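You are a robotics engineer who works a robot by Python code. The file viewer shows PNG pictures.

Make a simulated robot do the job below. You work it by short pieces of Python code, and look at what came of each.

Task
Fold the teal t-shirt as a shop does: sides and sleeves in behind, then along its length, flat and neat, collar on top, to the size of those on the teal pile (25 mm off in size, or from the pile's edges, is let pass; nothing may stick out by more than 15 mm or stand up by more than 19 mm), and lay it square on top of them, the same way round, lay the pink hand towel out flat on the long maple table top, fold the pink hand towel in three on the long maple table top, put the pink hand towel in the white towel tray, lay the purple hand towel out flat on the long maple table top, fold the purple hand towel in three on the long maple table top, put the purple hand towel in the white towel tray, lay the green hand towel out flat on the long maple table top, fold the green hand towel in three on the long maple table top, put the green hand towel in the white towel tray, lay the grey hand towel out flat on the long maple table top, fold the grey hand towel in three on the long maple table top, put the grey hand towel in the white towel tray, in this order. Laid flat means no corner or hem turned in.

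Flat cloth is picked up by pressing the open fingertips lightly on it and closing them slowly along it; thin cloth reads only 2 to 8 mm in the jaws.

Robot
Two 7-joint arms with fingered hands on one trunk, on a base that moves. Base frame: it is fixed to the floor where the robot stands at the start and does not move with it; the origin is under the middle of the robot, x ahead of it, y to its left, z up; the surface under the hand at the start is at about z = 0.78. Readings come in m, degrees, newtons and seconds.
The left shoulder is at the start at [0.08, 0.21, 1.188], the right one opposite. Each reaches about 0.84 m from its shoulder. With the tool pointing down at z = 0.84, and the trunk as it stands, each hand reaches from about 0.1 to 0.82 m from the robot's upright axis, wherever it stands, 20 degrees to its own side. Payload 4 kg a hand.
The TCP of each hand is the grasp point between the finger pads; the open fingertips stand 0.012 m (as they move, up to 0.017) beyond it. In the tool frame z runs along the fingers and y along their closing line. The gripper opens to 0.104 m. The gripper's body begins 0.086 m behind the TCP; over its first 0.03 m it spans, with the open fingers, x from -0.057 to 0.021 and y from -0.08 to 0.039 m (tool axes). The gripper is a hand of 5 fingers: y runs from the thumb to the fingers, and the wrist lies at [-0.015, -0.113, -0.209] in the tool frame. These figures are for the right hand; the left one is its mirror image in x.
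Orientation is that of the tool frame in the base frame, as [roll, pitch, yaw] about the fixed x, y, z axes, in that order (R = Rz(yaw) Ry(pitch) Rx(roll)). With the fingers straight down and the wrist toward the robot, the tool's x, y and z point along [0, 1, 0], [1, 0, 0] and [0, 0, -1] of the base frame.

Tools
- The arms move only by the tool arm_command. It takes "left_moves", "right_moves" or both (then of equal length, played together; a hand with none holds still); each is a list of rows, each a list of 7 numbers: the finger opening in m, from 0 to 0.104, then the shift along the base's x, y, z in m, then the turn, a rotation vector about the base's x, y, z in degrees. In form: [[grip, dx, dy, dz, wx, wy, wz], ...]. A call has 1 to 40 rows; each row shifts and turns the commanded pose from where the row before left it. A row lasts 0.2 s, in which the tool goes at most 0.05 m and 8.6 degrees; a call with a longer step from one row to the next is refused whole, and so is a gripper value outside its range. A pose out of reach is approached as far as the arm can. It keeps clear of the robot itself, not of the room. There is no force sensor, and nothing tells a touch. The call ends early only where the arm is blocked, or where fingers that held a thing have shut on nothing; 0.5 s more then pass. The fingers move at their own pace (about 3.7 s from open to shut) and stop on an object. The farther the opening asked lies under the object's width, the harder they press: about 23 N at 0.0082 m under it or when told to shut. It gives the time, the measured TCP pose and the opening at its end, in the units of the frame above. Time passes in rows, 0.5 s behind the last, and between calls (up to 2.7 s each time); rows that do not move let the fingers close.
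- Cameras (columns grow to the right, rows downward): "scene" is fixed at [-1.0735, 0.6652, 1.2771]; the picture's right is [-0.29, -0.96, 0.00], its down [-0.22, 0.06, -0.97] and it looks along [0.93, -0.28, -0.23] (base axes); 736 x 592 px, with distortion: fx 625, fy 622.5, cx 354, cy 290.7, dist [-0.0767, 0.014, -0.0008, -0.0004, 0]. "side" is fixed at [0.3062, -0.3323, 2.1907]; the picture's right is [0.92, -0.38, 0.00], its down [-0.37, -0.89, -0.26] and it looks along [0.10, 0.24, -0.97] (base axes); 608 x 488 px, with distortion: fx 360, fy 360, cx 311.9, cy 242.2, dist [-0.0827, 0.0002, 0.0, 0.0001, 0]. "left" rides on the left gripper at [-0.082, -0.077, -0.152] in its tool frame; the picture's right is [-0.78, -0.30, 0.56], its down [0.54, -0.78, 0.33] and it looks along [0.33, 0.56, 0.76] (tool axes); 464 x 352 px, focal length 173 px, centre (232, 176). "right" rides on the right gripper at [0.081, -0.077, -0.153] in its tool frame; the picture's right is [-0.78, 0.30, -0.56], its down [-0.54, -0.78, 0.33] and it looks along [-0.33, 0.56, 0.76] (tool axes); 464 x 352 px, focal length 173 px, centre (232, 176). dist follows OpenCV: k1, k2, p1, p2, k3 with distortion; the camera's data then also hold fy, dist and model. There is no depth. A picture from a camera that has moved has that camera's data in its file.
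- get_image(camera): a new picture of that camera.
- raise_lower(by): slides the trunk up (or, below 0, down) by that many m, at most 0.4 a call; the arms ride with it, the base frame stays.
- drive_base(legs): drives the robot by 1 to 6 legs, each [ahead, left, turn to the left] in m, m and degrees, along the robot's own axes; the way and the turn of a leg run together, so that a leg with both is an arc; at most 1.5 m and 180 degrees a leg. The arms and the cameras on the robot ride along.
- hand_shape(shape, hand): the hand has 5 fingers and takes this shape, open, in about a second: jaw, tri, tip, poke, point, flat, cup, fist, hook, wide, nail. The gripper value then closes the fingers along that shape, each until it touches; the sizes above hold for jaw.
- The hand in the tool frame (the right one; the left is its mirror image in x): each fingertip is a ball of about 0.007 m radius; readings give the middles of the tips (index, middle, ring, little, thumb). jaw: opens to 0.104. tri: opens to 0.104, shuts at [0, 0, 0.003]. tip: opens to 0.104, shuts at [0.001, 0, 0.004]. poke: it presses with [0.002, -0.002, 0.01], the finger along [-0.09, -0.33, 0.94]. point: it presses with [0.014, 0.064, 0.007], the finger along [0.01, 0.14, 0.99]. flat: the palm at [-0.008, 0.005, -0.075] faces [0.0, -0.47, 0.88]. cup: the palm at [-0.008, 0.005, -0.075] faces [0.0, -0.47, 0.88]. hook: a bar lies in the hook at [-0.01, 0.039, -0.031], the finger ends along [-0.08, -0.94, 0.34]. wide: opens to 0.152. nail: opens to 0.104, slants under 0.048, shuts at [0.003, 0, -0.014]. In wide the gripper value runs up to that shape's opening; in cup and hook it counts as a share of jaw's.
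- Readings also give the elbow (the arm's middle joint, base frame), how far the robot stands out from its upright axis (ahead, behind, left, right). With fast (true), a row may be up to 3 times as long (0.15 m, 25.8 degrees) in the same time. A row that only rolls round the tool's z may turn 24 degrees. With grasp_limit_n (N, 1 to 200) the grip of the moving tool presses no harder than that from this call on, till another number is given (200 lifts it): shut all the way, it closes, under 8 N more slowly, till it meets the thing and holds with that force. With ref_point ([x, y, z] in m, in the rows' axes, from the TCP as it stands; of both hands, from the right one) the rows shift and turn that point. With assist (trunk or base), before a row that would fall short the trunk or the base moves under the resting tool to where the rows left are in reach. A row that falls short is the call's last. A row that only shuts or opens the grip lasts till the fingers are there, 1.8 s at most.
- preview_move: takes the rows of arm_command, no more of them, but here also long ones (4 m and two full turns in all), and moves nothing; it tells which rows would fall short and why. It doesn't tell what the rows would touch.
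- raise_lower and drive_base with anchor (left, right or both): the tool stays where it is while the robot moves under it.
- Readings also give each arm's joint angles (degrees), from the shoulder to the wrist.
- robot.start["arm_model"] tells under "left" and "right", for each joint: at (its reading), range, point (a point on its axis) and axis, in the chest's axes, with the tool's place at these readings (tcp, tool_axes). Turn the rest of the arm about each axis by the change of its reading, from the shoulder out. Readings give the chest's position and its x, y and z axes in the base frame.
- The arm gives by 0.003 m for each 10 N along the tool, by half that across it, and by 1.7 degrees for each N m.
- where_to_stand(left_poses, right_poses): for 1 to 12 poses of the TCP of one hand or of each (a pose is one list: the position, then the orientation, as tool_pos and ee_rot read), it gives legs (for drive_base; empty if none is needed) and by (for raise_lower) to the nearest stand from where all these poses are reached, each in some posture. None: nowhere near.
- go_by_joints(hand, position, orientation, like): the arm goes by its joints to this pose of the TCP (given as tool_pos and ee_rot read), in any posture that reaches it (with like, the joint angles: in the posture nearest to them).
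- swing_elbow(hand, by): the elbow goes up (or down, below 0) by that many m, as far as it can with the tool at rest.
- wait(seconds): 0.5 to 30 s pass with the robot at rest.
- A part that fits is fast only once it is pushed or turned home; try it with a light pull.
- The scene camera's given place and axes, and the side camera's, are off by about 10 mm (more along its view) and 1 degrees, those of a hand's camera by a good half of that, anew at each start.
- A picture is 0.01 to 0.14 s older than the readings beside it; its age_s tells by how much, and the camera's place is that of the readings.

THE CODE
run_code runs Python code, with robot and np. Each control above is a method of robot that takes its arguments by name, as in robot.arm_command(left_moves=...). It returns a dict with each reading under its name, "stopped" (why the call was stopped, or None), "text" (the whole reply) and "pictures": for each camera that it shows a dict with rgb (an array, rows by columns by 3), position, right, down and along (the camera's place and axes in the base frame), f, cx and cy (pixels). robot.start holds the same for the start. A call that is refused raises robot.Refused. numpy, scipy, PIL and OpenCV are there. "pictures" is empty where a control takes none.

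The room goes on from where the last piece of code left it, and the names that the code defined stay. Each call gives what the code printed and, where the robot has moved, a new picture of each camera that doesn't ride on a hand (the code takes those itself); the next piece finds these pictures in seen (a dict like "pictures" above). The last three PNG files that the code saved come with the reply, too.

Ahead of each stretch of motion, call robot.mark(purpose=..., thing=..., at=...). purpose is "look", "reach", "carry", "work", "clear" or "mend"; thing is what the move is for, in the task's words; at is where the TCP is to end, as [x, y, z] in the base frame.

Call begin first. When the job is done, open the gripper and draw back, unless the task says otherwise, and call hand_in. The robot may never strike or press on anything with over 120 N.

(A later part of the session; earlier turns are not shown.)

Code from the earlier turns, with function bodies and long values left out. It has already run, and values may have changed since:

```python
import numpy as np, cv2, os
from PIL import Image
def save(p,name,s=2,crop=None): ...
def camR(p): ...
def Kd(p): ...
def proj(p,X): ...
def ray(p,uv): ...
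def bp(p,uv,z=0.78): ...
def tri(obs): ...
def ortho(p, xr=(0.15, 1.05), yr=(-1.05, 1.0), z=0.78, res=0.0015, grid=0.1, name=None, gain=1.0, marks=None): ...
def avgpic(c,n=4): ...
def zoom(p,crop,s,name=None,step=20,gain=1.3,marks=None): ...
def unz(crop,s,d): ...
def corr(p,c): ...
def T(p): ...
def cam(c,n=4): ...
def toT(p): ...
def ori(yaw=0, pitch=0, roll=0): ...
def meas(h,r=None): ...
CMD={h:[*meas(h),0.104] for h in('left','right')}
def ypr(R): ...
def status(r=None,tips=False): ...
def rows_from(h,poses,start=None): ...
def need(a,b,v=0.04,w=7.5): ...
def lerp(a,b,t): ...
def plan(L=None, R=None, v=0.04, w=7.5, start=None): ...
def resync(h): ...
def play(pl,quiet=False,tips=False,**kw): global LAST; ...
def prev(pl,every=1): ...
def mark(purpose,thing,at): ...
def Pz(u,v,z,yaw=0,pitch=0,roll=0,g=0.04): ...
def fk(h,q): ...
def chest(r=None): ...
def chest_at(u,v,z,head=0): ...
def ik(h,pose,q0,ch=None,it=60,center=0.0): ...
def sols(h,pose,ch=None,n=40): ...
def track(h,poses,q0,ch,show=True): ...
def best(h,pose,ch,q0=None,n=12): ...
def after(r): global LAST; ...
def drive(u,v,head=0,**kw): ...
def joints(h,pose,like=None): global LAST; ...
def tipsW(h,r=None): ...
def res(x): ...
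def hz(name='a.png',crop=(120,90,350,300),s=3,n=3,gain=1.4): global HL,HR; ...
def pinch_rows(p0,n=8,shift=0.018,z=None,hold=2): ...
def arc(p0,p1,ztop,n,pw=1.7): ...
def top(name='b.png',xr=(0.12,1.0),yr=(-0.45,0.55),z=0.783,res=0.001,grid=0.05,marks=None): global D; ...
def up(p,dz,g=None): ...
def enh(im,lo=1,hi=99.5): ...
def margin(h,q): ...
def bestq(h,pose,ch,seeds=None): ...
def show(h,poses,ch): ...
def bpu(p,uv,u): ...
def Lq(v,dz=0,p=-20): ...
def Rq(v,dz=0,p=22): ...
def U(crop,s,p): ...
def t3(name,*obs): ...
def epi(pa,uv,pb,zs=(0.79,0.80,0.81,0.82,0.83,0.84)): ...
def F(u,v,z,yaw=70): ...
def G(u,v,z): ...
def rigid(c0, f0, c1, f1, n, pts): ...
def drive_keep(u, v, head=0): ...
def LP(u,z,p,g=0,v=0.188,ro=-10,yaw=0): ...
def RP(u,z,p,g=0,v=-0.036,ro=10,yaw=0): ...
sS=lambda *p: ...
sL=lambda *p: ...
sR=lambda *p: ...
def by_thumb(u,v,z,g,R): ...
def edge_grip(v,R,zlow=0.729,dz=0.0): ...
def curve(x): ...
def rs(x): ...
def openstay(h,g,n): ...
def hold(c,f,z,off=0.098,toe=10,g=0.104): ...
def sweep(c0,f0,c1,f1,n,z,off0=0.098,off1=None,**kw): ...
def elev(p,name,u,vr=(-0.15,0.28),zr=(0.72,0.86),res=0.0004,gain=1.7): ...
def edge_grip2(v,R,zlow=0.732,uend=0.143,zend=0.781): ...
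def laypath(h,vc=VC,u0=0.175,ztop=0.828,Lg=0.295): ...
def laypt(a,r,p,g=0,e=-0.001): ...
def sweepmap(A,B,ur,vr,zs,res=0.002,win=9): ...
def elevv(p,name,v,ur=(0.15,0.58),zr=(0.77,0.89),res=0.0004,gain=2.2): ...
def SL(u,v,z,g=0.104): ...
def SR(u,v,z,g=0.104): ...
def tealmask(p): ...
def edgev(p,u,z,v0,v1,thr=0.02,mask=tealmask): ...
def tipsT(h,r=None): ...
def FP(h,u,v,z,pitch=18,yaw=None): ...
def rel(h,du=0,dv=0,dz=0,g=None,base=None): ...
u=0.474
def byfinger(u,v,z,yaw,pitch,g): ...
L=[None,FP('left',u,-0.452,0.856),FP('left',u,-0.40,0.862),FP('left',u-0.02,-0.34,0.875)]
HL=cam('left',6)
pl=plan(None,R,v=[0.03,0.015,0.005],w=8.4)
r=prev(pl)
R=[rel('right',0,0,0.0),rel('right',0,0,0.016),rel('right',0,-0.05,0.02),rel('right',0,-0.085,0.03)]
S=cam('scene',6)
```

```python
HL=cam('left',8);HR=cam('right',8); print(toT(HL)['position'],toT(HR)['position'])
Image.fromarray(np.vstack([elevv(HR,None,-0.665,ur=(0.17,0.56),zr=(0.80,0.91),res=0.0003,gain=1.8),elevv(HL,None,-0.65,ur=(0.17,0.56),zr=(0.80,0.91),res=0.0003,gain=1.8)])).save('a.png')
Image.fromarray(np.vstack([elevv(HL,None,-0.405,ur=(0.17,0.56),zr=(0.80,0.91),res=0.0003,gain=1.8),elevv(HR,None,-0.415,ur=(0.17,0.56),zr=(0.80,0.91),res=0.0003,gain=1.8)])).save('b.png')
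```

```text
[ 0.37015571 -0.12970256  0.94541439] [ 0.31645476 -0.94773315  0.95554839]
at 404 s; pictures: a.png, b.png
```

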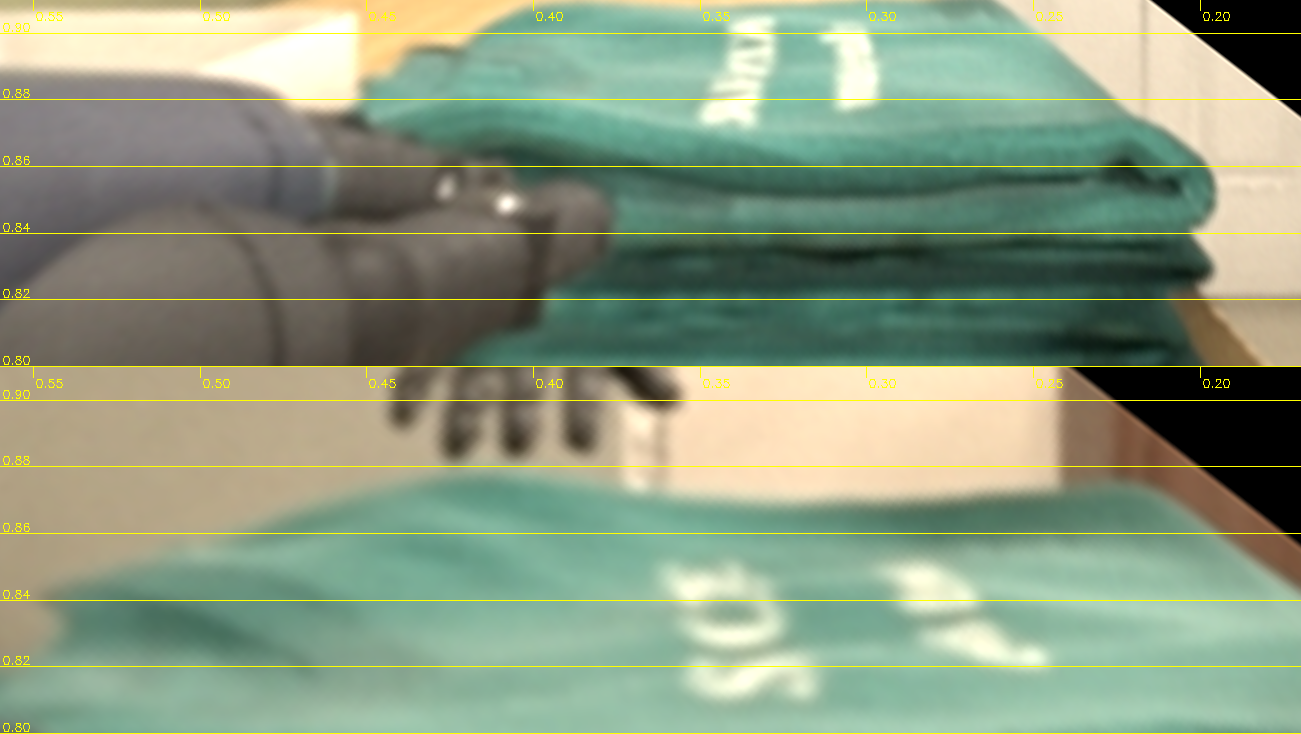

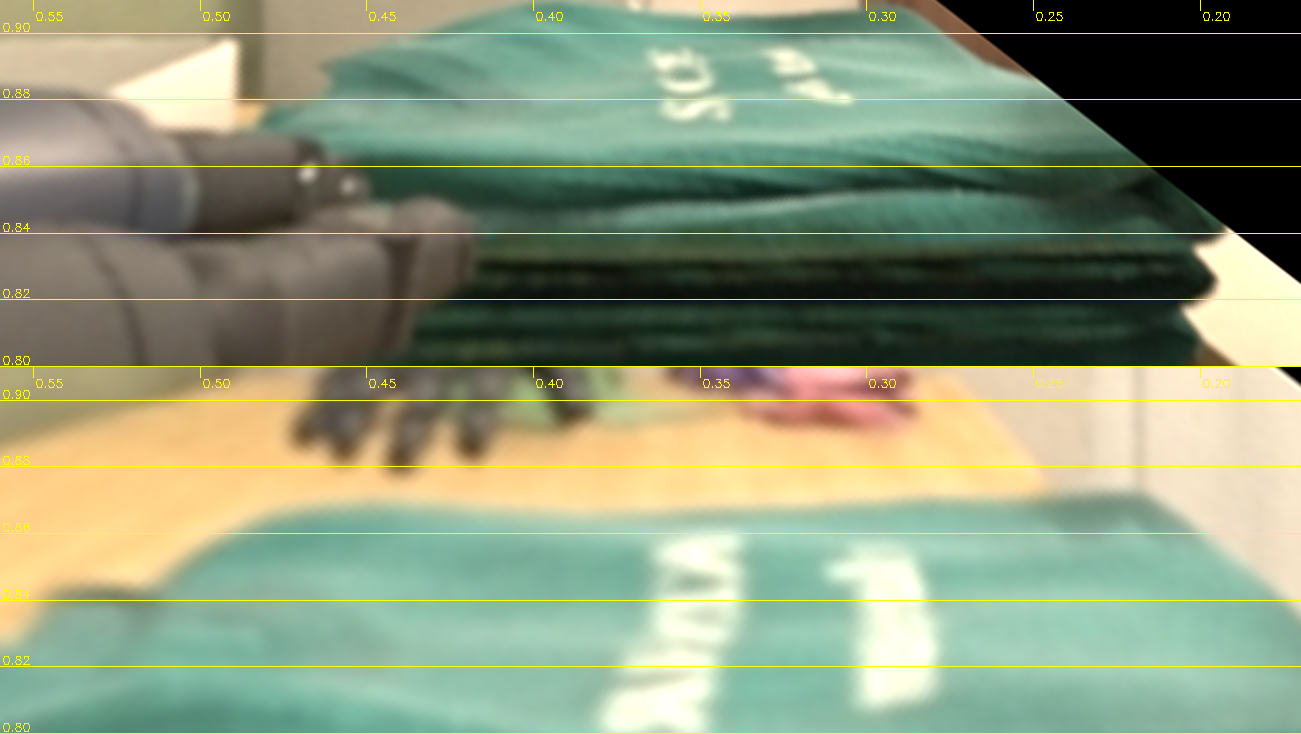

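```python
L=[FP('left',0.30,-0.38,0.90,pitch=22),FP('left',0.228,-0.435,0.89,pitch=22),FP('left',0.228,-0.435,0.851,pitch=22)]
R=[FP('right',0.42,-0.69,0.90,pitch=22),FP('right',0.425,-0.632,0.895,pitch=22),FP('right',0.425,-0.632,0.851,pitch=22)]
L+=[L[-1]]*4+[FP('left',0.228,-0.435,0.875,pitch=22),FP('left',0.27,-0.35,0.895,pitch=22)]
R+=[R[-1]]*4+[FP('right',0.425,-0.632,0.88,pitch=22),FP('right',0.33,-0.72,0.895,pitch=22)]
pl=plan(L,R,v=[0.035,0.03,0.008]+[0.04]*4+[0.008,0.03])
r=prev(pl)
if 'every row' in r['text']:
    play(plan(L[:7],R[:7],v=[0.035,0.03,0.008]+[0.04]*4),tips=True)
    S=cam('scene',4); zoom(S,(540,250,736,360),6,'s0.png',gain=1.9,step=10)
    play(plan(L[7:],R[7:],v=[0.008,0.03]))
    HL=cam('left',8);HR=cam('right',8)
    Image.fromarray(np.vstack([elevv(HL,None,-0.65,ur=(0.17,0.56),zr=(0.82,0.90),res=0.0003,gain=1.8),elevv(HR,None,-0.415,ur=(0.17,0.56),zr=(0.82,0.90),res=0.0003,gain=1.8)])).save('a.png')
    top('t.png',(0.14,0.64),(-0.76,-0.3),0.848,0.0006)
```

```text
28 rows, every 1 : every row is in reach
left fingertips at the last pose, as now bent (base frame): [[0.227, -0.354, 0.897], [0.248, -0.367, 0.895], [0.271, -0.359, 0.897], [0.293, -0.334, 0.896], [0.2, -0.307, 0.902]]
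right fingertips at the last pose, as now bent (base frame): [[0.262, -0.749, 0.896], [0.285, -0.738, 0.896], [0.306, -0.751, 0.894], [0.327, -0.776, 0.9], [0.23, -0.792, 0.904]]
left pos [ 0.2176 -0.3461  0.7957] err mm [ 0.1 -1.1  1.6] ypr [-89.9  22.4   0.2] w 0.0 q [101, 60, -124, 101, 116, -64, -102] elb [-0.04 -0.06  1.05]
   tips [[-0.0122, 0.0956, -0.0251], [0.0103, 0.1071, -0.0205], [0.0325, 0.098, -0.0234], [0.0547, 0.0748, -0.036], [-0.0408, 0.0559, -0.0473]] low z [0.8483 0.8485 0.8478 0.8507 0.8536]
right pos [ 0.4146 -0.7218  0.7953] err mm [0.1 0.3 1.2] ypr [89.6 22.2  0.2] w 0.0959 q [58, 53, -86, 62, 116, -77, -99] elb [ 0.14 -0.95  1.01]
   tips [[0.0122, 0.0994, -0.0308], [-0.0116, 0.1071, -0.0202], [-0.0334, 0.0983, -0.0251], [-0.0548, 0.0759, -0.0363], [0.0399, 0.0553, -0.0468]] low z [0.8544 0.8474 0.8486 0.8504 0.8527]
t 408.5 base [-0.0802, -0.524, -3.5] chest z 1.1891 stopped None
left pos [ 0.2602 -0.2593  0.8377] err mm [ 0.7  0.7 -0.4] ypr [-89.9  21.8   0.2] w 0.0959 q [95, 66, -110, 90, 126, -78, -105] elb [-0.01 -0.04  1.08]
right pos [ 0.3198 -0.8102  0.8394] err mm [ 0.3 -0.2  1.3] ypr [89.6 21.9  0.2] w 0.0 q [84, 57, -92, 78, 116, -89, -99] elb [ 0.03 -0.99  1.03]
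t 411.9 base [-0.0802, -0.524, -3.5] chest z 1.1903 stopped None
at 412 s; pictures: scene, side, s0.png, a.png, t.png
```

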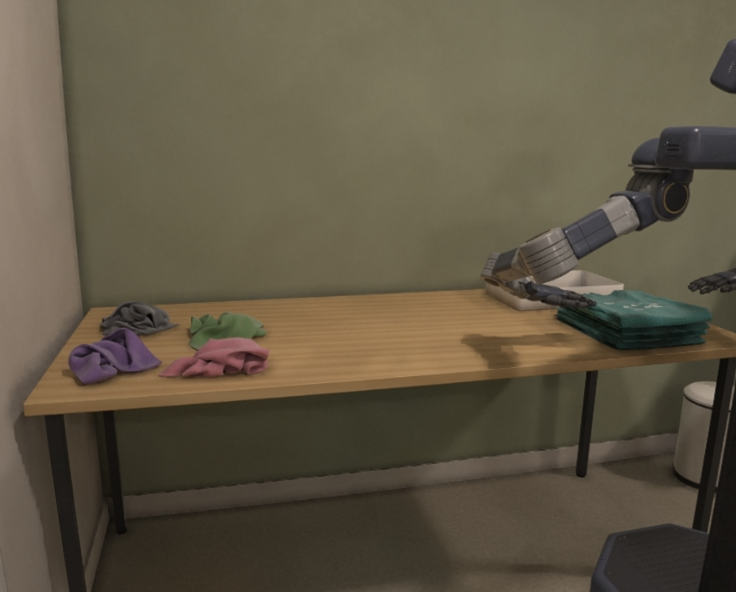

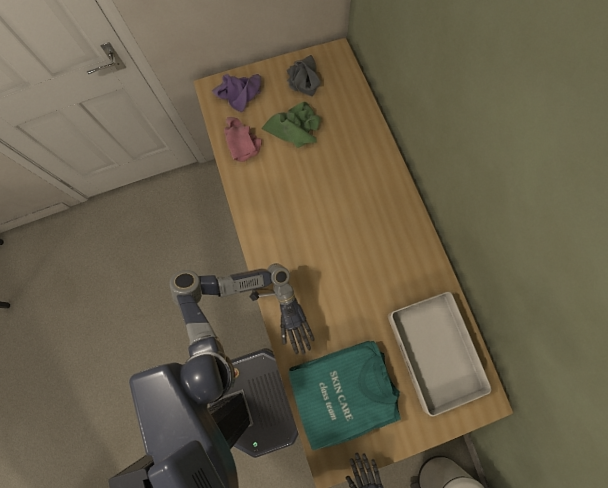

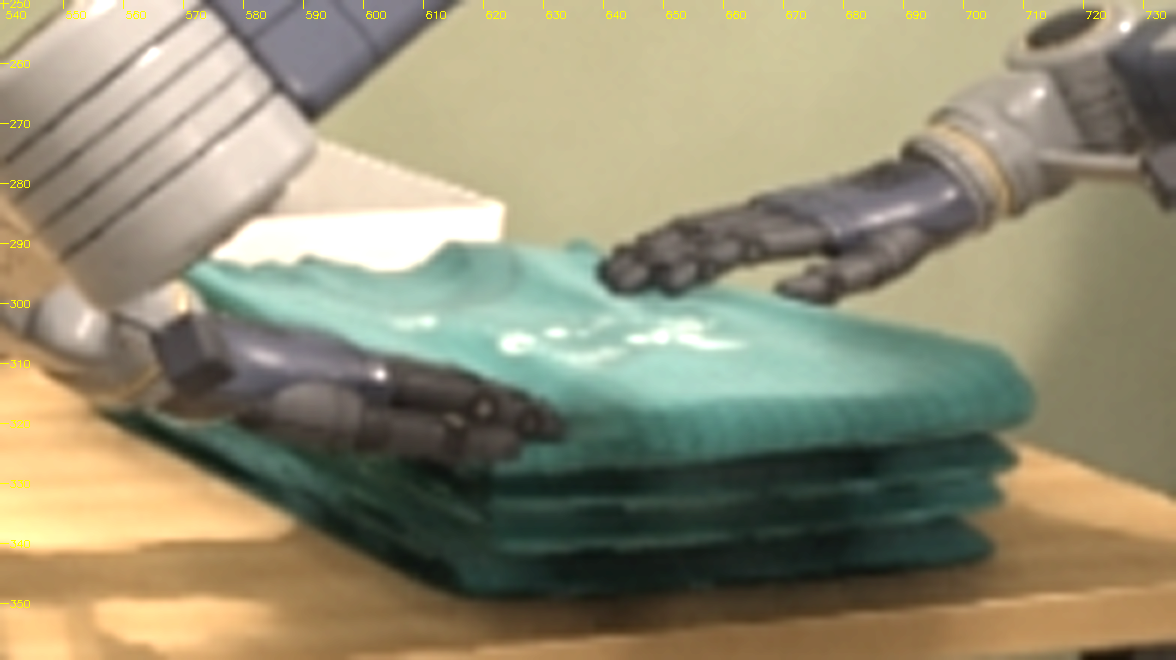

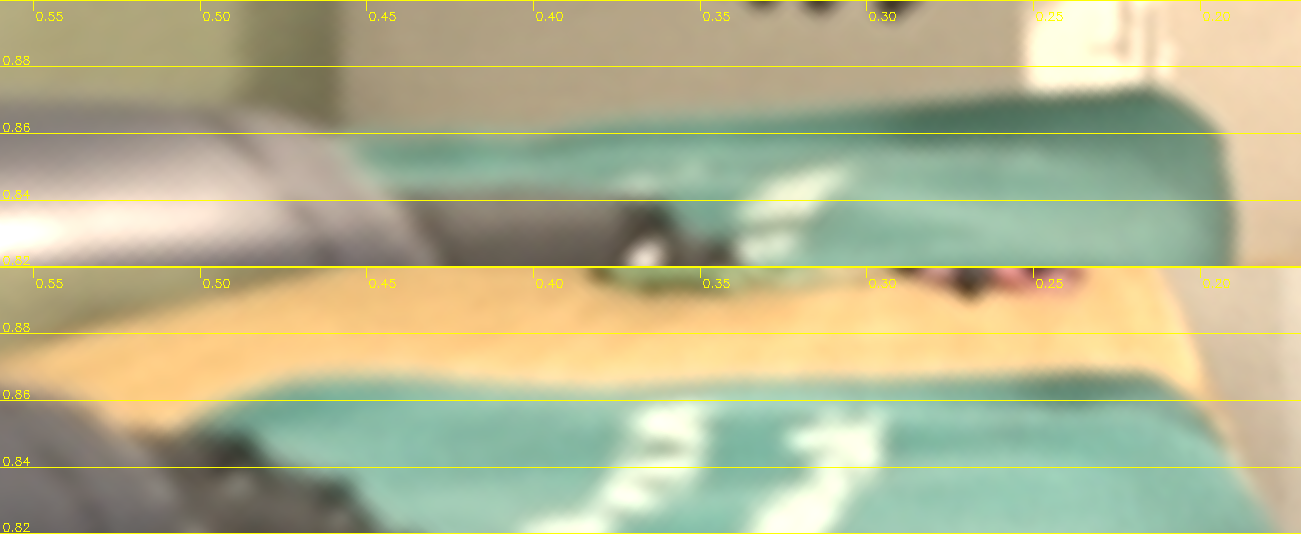

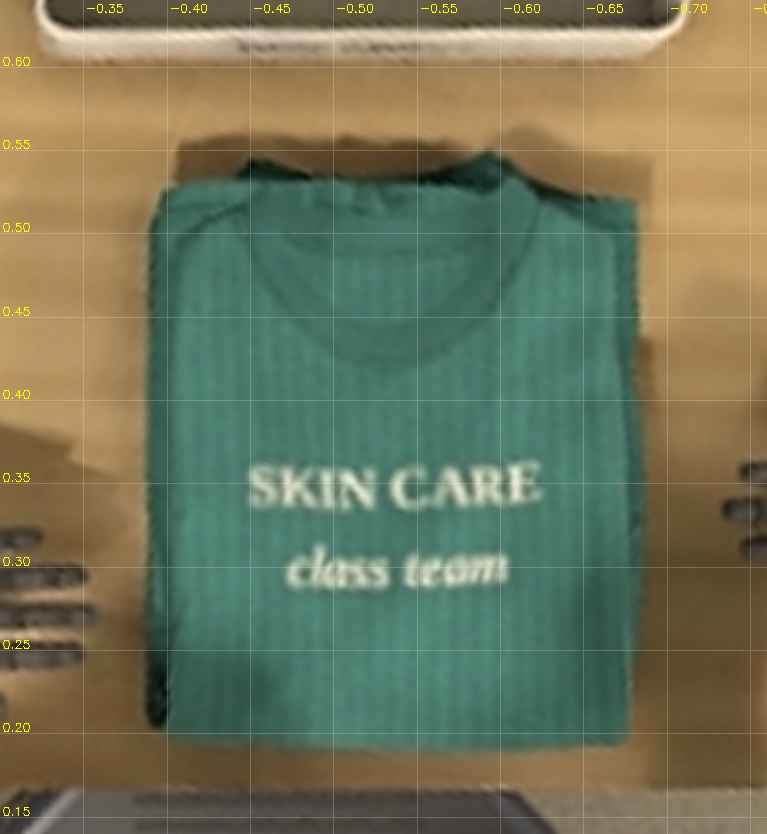

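```python
def pat(h,u,v,z=0.850,n=3): 
    return [FP(h,u,v,0.884,pitch=22),FP(h,u,v,z,pitch=22)]+[FP(h,u,v,z,pitch=22)]*n+[FP(h,u,v,0.878,pitch=22)]
L=pat('left',0.305,-0.437)+pat('left',0.38,-0.44)+pat('left',0.455,-0.442,0.848)
R=pat('right',0.355,-0.635)+pat('right',0.29,-0.637)+pat('right',0.222,-0.637)
L+=[FP('left',0.43,-0.34,0.895,pitch=22)]; R+=[FP('right',0.30,-0.72,0.895,pitch=22)]
vv=[0.035,0.009,0.04,0.04,0.04,0.012]*3+[0.03]
pl=plan(L,R,v=vv)
r=prev(pl)
if 'every row' in r['text']:
    play(pl)
    HL=cam('left',8);HR=cam('right',8)
    Image.fromarray(np.vstack([elevv(HL,None,-0.65,ur=(0.17,0.56),zr=(0.82,0.90),res=0.0003,gain=1.8),elevv(HR,None,-0.415,ur=(0.17,0.56),zr=(0.82,0.90),res=0.0003,gain=1.8)])).save('a.png')
    S=cam('scene',6); zoom(S,(540,250,736,360),6,'s.png',gain=1.9,step=10)
    top('t.png',(0.14,0.64),(-0.76,-0.3),0.848,0.0006)
```

```text
43 rows, every 2 : every row is in reach
left fingertips at the last pose, as now bent (base frame): [[0.386, -0.355, 0.897], [0.409, -0.366, 0.89], [0.431, -0.36, 0.897], [0.455, -0.336, 0.9], [0.36, -0.308, 0.902]]
right fingertips at the last pose, as now bent (base frame): [[0.233, -0.747, 0.894], [0.255, -0.737, 0.897], [0.277, -0.748, 0.897], [0.297, -0.774, 0.9], [0.201, -0.79, 0.904]]
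left pos [ 0.42   -0.2493  0.8367] err mm [ 0.5  0.7 -1.4] ypr [-89.9  21.9   0.2] w 0.0959 q [62, 66, -94, 54, 131, -85, -106] elb [ 0.14 -0.07  1.07]
right pos [ 0.2896 -0.8101  0.8382] err mm [ 0.1 -0.1  0.1] ypr [89.6 22.   0.3] w 0.0959 q [89, 68, -108, 83, 129, -79, -105] elb [ 0.02 -1.02  1.08]
t 422.0 base [-0.0802, -0.524, -3.5] chest z 1.1898 stopped None
at 422 s; pictures: scene, side, a.png, s.png, t.png
```

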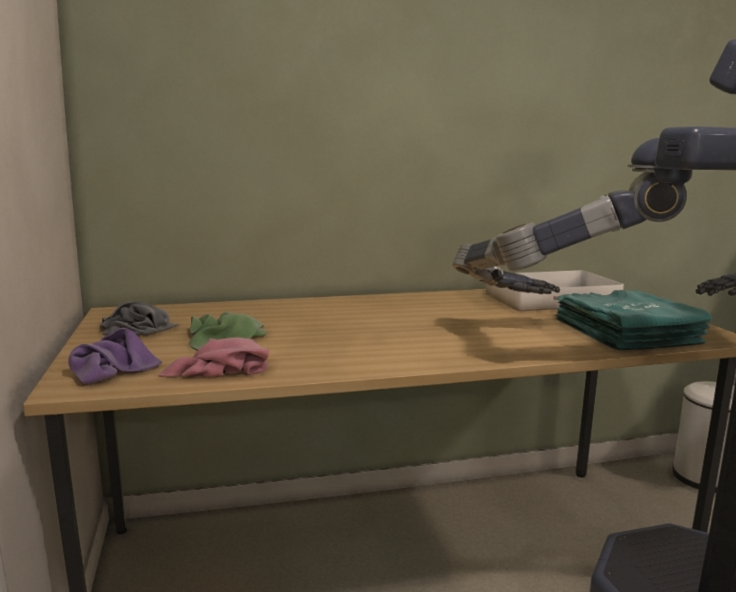

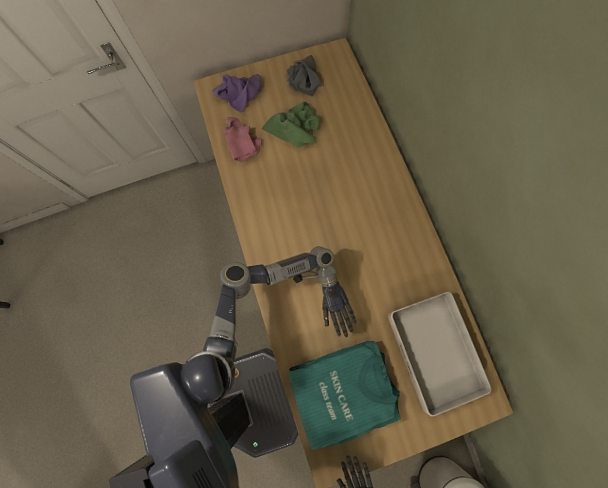

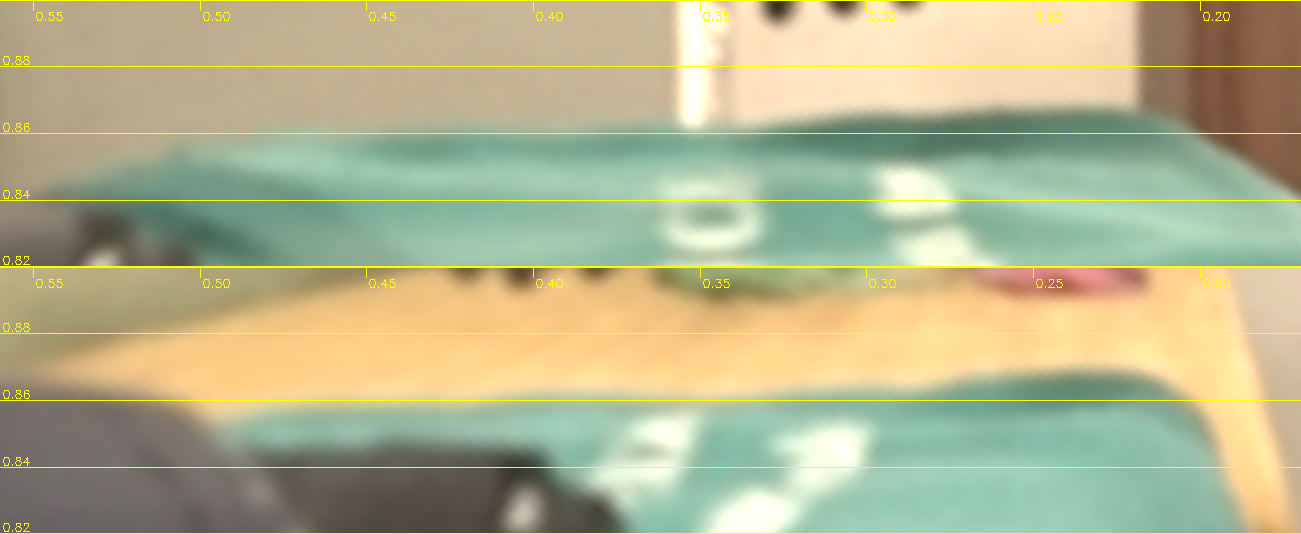

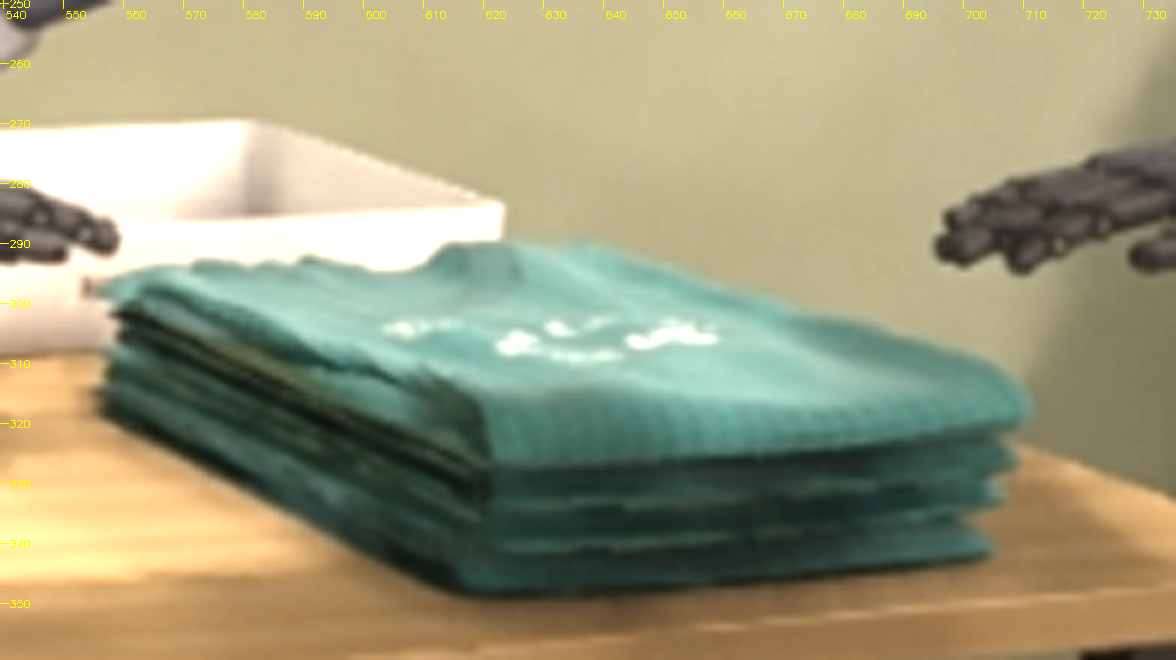

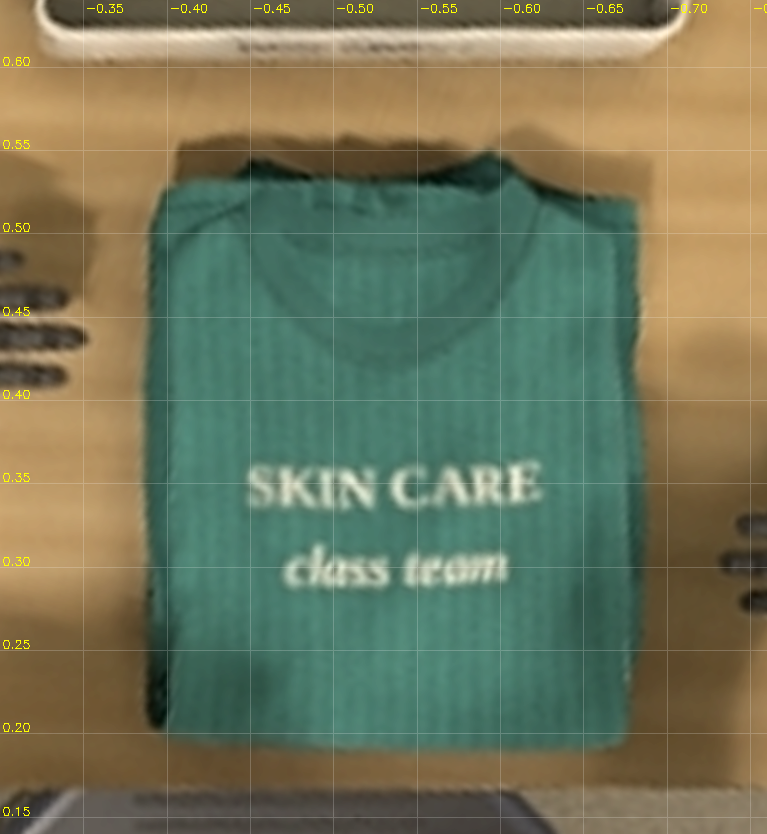

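```python
D=cam('side',10)
print('L',[(u,float(round(edgev(D,u,0.845,-0.41,-0.34),4))) for u in (0.23,0.27,0.31,0.35,0.39,0.43,0.47,0.51)])
print('R',[(u,float(round(edgev(D,u,0.845,-0.65,-0.72),4))) for u in (0.23,0.27,0.31,0.35,0.39,0.43,0.47,0.51)])
ul,ur=0.378,0.335
L=[FP('left',ul,-0.383,0.868),FP('left',ul,-0.390,0.849),FP('left',ul,-0.392,0.849),FP('left',ul,-0.428,0.849)]
R=[FP('right',ur,-0.685,0.868),FP('right',ur,-0.680,0.849),FP('right',ur,-0.678,0.849),FP('right',ur,-0.642,0.849)]
pl=plan(L+[L[-1]]*2,R+[R[-1]]*2,v=[0.025,0.006,0.002,0.0045,0.04,0.04])
r=prev(pl)
if 'every row' in r['text']:
    play(pl,tips=True); print(np.round(tipsT('left'),4)); print(np.round(tipsT('right'),4))
    S=cam('scene',4); zoom(S,(540,250,736,360),6,'s.png',gain=1.9,step=10)
    top('t.png',(0.14,0.64),(-0.76,-0.3),0.848,0.0006)
    hz('h.png',(150,20,400,200),2.8,gain=2)
```

```text
L [(0.23, -0.3899), (0.27, -0.3882), (0.31, -0.3887), (0.35, -0.3864), (0.39, -0.3864), (0.43, -0.3873), (0.47, -0.3892), (0.51, -0.3924)]
R [(0.23, -0.679), (0.27, -0.6865), (0.31, -0.6879), (0.35, -0.6882), (0.39, -0.6856), (0.43, -0.6811), (0.47, -0.683), (0.51, -0.6825)]
18 rows, every 1 : every row is in reach
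left fingertips at the last pose, as now bent (base frame): [[0.329, -0.44, 0.85], [0.35, -0.452, 0.849], [0.374, -0.444, 0.851], [0.397, -0.42, 0.855], [0.303, -0.393, 0.86]]
right fingertips at the last pose, as now bent (base frame): [[0.272, -0.67, 0.852], [0.294, -0.661, 0.85], [0.316, -0.673, 0.847], [0.337, -0.698, 0.856], [0.241, -0.713, 0.861]]
left pos [ 0.3677 -0.3335  0.7979] err mm [ 0.2  0.7 -0.6] ypr [-89.9  18.2   0.1] w 0.0959 q [69, 60, -103, 76, 121, -68, -97] elb [ 0.11 -0.07  1.04]
   tips [[-0.0121, 0.0956, -0.0238], [0.0114, 0.1063, -0.0188], [0.0326, 0.0983, -0.0242], [0.0555, 0.0749, -0.0367], [-0.0408, 0.0559, -0.0473]] low z [0.8433 0.842  0.8446 0.8493 0.8532]
right pos [ 0.3245 -0.7354  0.7984] err mm [-0.   0.4 -0.1] ypr [89.7 18.4  0.3] w 0.0959 q [77, 63, -110, 84, 123, -65, -98] elb [ 0.07 -1.01  1.06]
   tips [[0.0121, 0.0962, -0.0246], [-0.01, 0.1062, -0.0193], [-0.0326, 0.0971, -0.0216], [-0.0547, 0.0748, -0.0361], [0.0399, 0.0553, -0.0468]] low z [0.8452 0.8432 0.8424 0.849  0.8535]
t 426.1 base [-0.0802, -0.524, -3.5] chest z 1.1893 stopped None
[[ 0.3557 -0.417   0.8503]
 [ 0.3792 -0.4286  0.849 ]
 [ 0.4004 -0.4193  0.8516]
 [ 0.4232 -0.3931  0.8563]
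 [ 0.3269 -0.372   0.8602]]
[[ 0.3129 -0.6518  0.8522]
 [ 0.335  -0.6407  0.8502]
 [ 0.3576 -0.6502  0.8494]
 [ 0.3797 -0.676   0.856 ]
 [ 0.285  -0.6976  0.8605]]
at 426 s; pictures: scene, side, s.png, t.png, h.png
```

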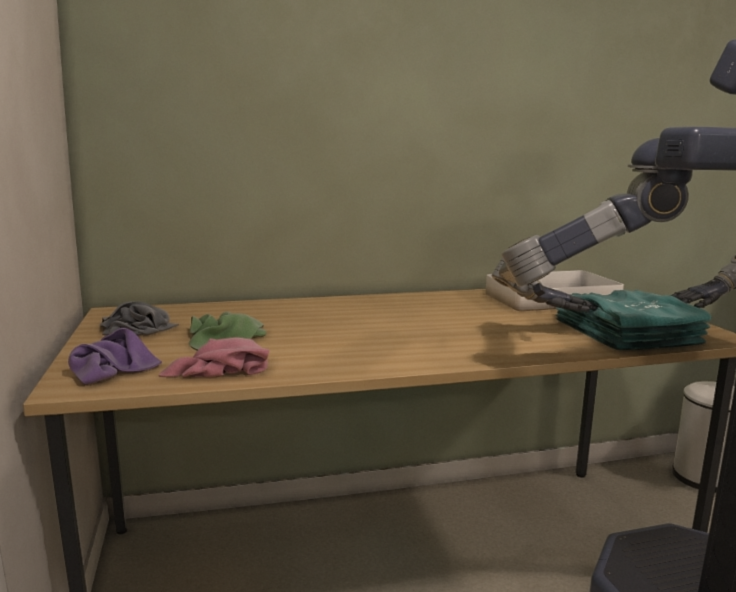

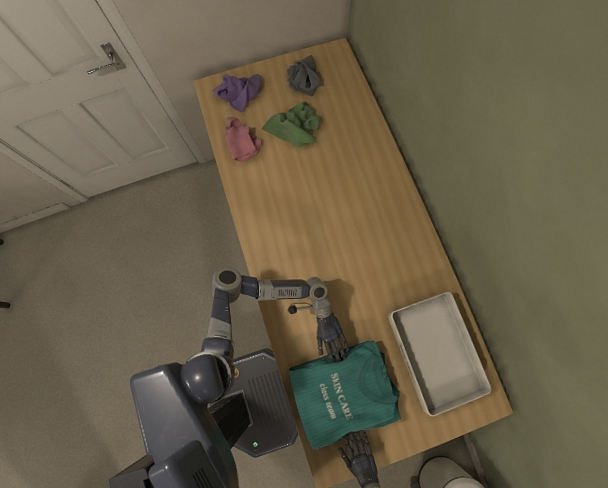

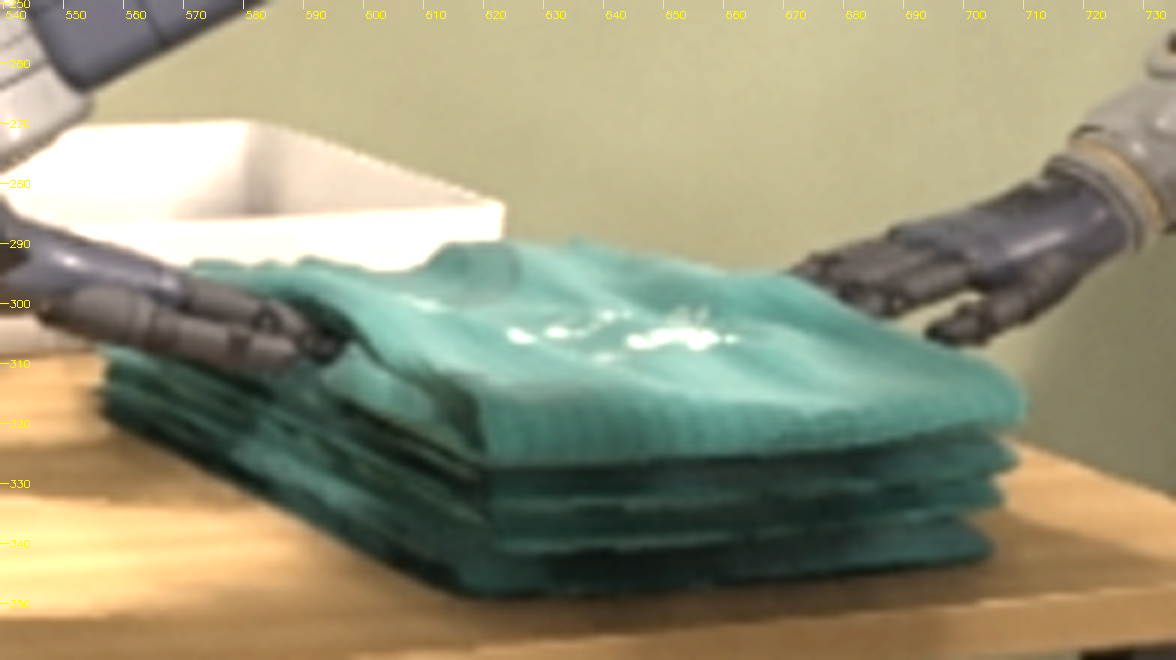

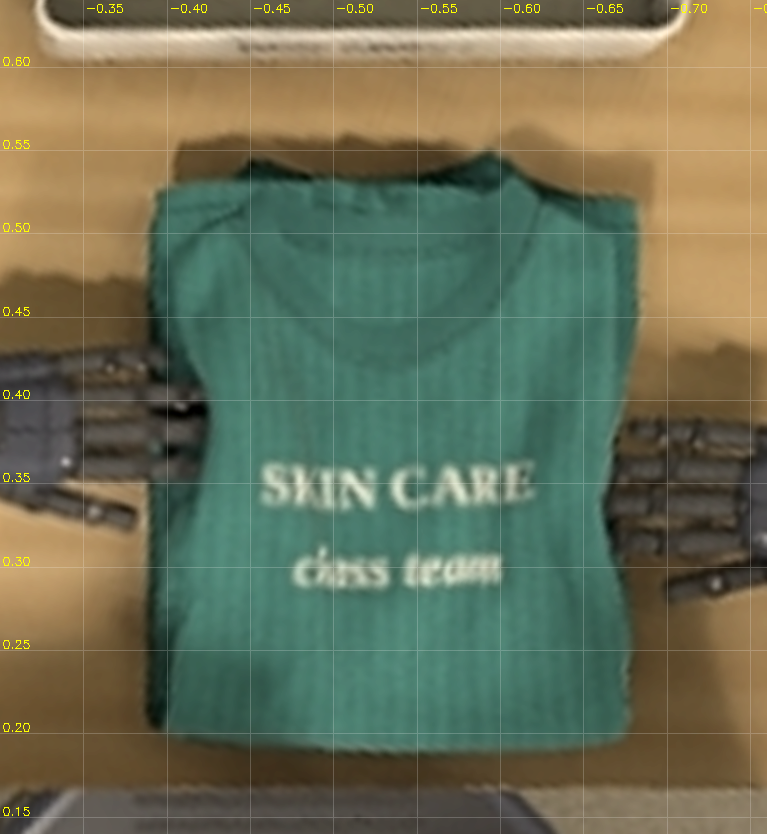

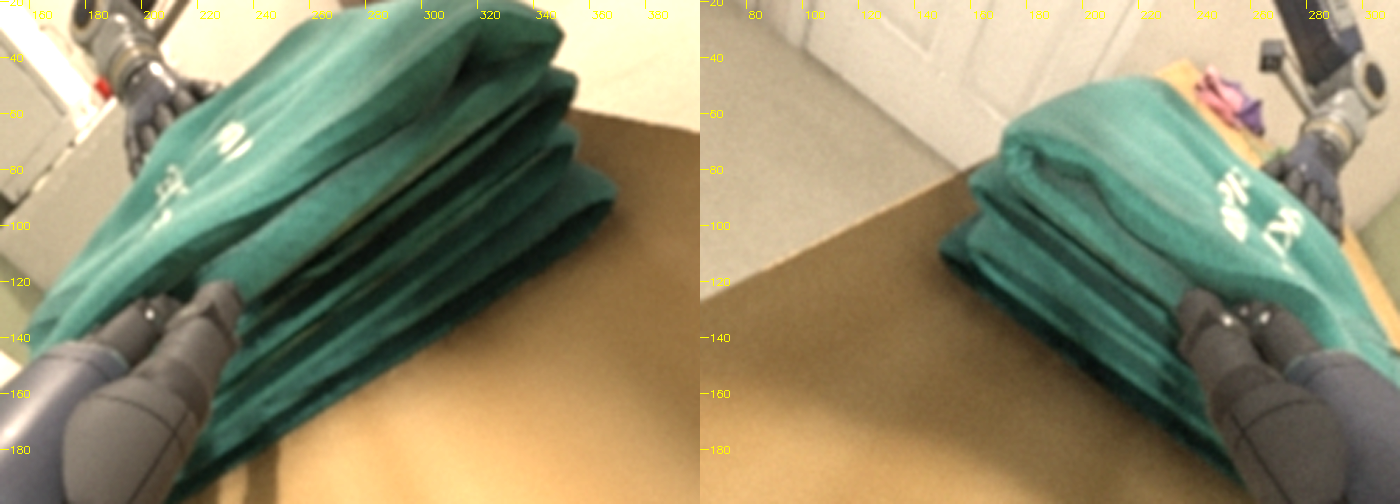

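```python
L=[rel('left',0,0,0.016),rel('left',0,0.05,0.021),rel('left',0.01,0.09,0.042)]
R=[rel('right',0,0,0.016),rel('right',0,-0.05,0.021),rel('right',0.02,-0.085,0.042)]
play(plan(L,R,v=[0.005,0.008,0.02]))
def report():
    global HL,HR,S
    HL=cam('left',8);HR=cam('right',8)
    Image.fromarray(np.vstack([elevv(HL,None,-0.65,ur=(0.17,0.56),zr=(0.82,0.90),res=0.0003,gain=1.8),elevv(HR,None,-0.415,ur=(0.17,0.56),zr=(0.82,0.90),res=0.0003,gain=1.8)])).save('a.png')
    S=cam('scene',6); zoom(S,(540,250,736,360),6,'s.png',gain=1.9,step=10)
    top('t.png',(0.14,0.64),(-0.76,-0.3),0.848,0.0006)
    D_=cam('side',10)
    print('L',[(u,float(round(edgev(D_,u,0.845,-0.41,-0.34),4))) for u in (0.23,0.27,0.31,0.35,0.39,0.43,0.47,0.51)])
    print('R',[(u,float(round(edgev(D_,u,0.845,-0.65,-0.72),4))) for u in (0.23,0.27,0.31,0.35,0.39,0.43,0.47,0.51)])
report()
```

```text
left pos [ 0.3782 -0.2443  0.8397] err mm [ 0.7 -0.1 -0.8] ypr [-89.9  18.1   0.1] w 0.0959 q [72, 67, -97, 68, 127, -81, -102] elb [ 0.1  -0.05  1.07]
right pos [ 0.3444 -0.8205  0.8404] err mm [-0.1  0.3 -0.1] ypr [89.8 18.   0.3] w 0.0959 q [78, 70, -103, 74, 130, -79, -103] elb [ 0.07 -1.02  1.09]
t 429.9 base [-0.0802, -0.524, -3.5] chest z 1.1896 stopped None
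L [(0.23, -0.3894), (0.27, -0.3885), (0.31, -0.3894), (0.35, -0.3894), (0.39, -0.3889), (0.43, -0.3896), (0.47, -0.3894), (0.51, -0.3917)]
R [(0.23, -0.6788), (0.27, -0.6846), (0.31, -0.683), (0.35, -0.6783), (0.39, -0.6818), (0.43, -0.6846), (0.47, -0.6846), (0.51, -0.6832)]
at 430 s; pictures: scene, side, a.png, s.png, t.png
```

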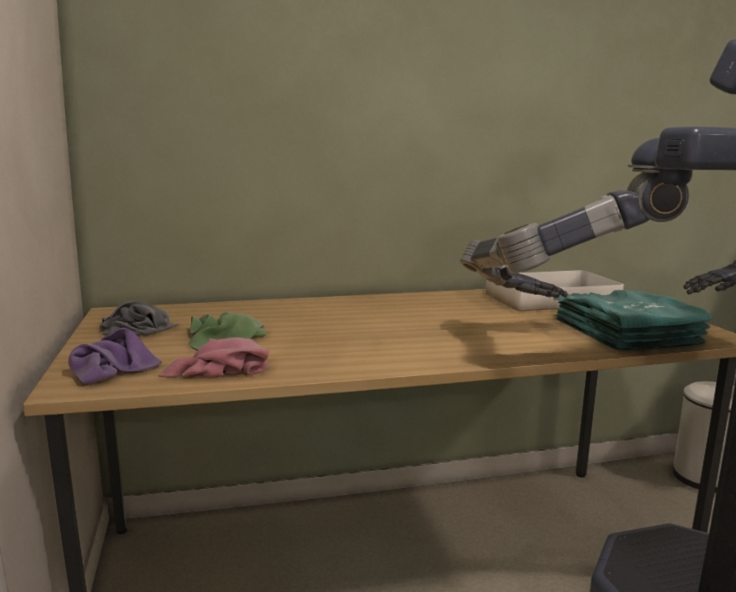

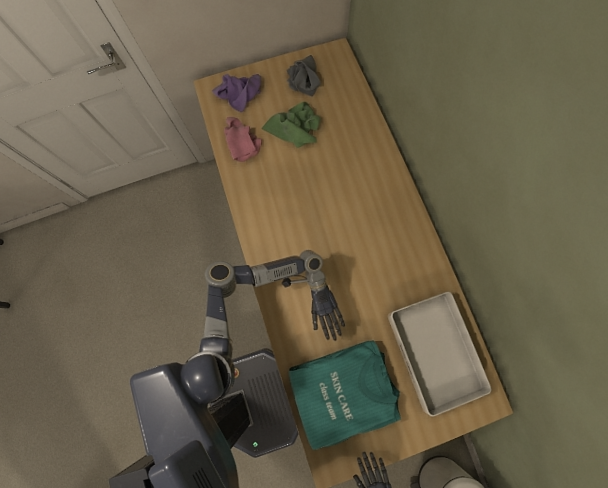

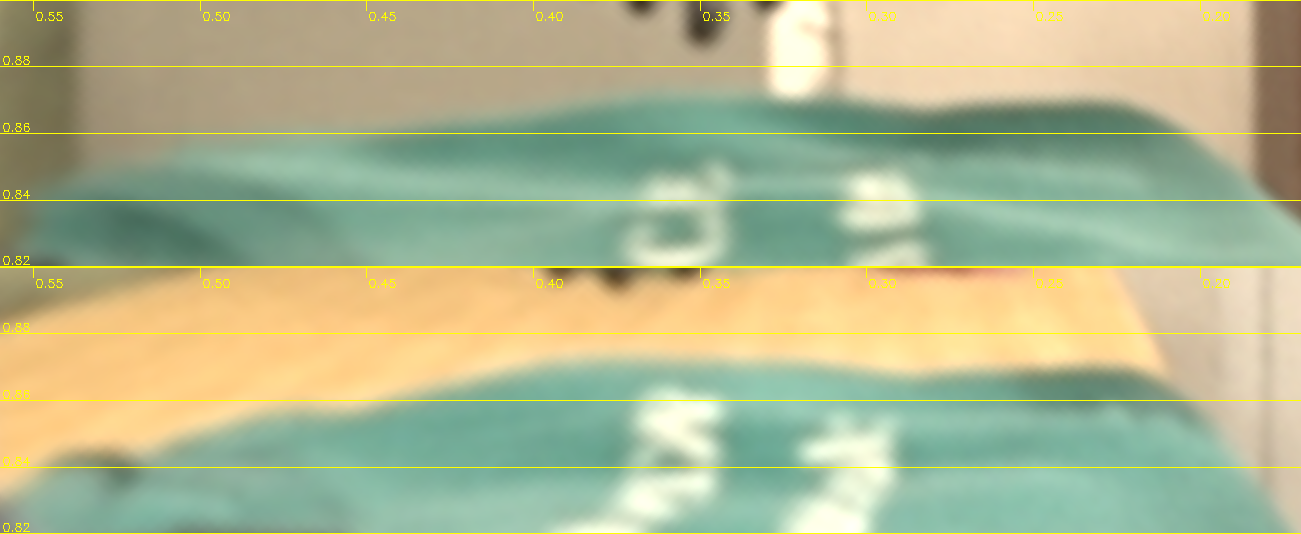

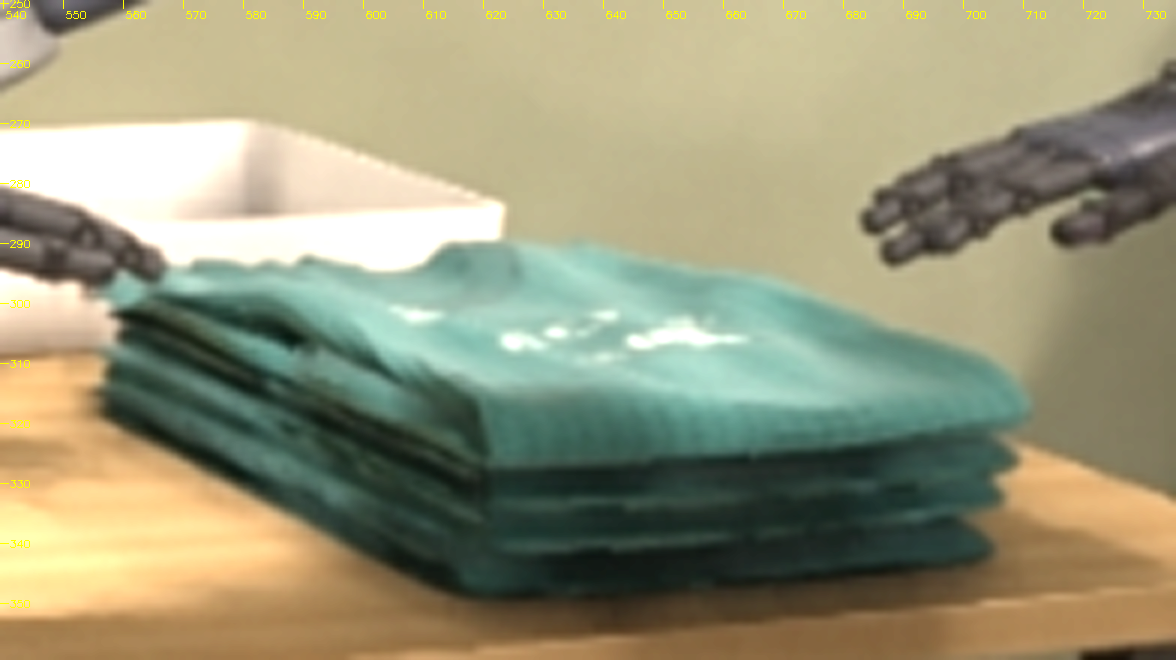

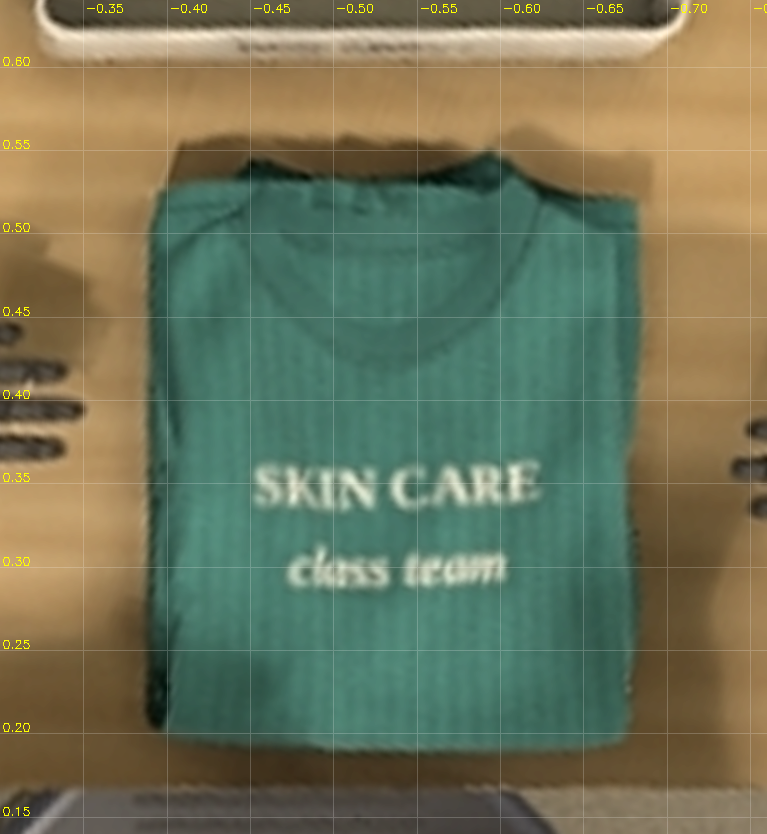

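```python
L=pat('left',0.368,-0.445,0.856,n=2)+[FP('left',0.39,-0.34,0.90,pitch=18)]
R=pat('right',0.342,-0.628,0.856,n=2)+[FP('right',0.36,-0.72,0.90,pitch=18)]
play(plan(L,R,v=[0.035,0.008,0.04,0.04,0.012,0.03]))
report()
```

```text
left pos [ 0.3805 -0.2454  0.8483] err mm [ 1.   0.8 -1.2] ypr [-89.9  18.1   0.3] w 0.0959 q [72, 68, -97, 69, 127, -81, -101] elb [ 0.1  -0.05  1.08]
right pos [ 0.3493 -0.8139  0.8496] err mm [-0.2 -0.1  0.1] ypr [89.9 18.2  0.4] w 0.0959 q [77, 70, -103, 75, 130, -78, -102] elb [ 0.08 -1.02  1.09]
t 433.6 base [-0.0802, -0.524, -3.5] chest z 1.1904 stopped None
L [(0.23, -0.3894), (0.27, -0.3885), (0.31, -0.3896), (0.35, -0.3894), (0.39, -0.3892), (0.43, -0.3889), (0.47, -0.3894), (0.51, -0.3917)]
R [(0.23, -0.6788), (0.27, -0.6854), (0.31, -0.6861), (0.35, -0.6818), (0.39, -0.6825), (0.43, -0.6846), (0.47, -0.6846), (0.51, -0.6837)]
at 434 s; pictures: scene, side, a.png, s.png, t.png
```

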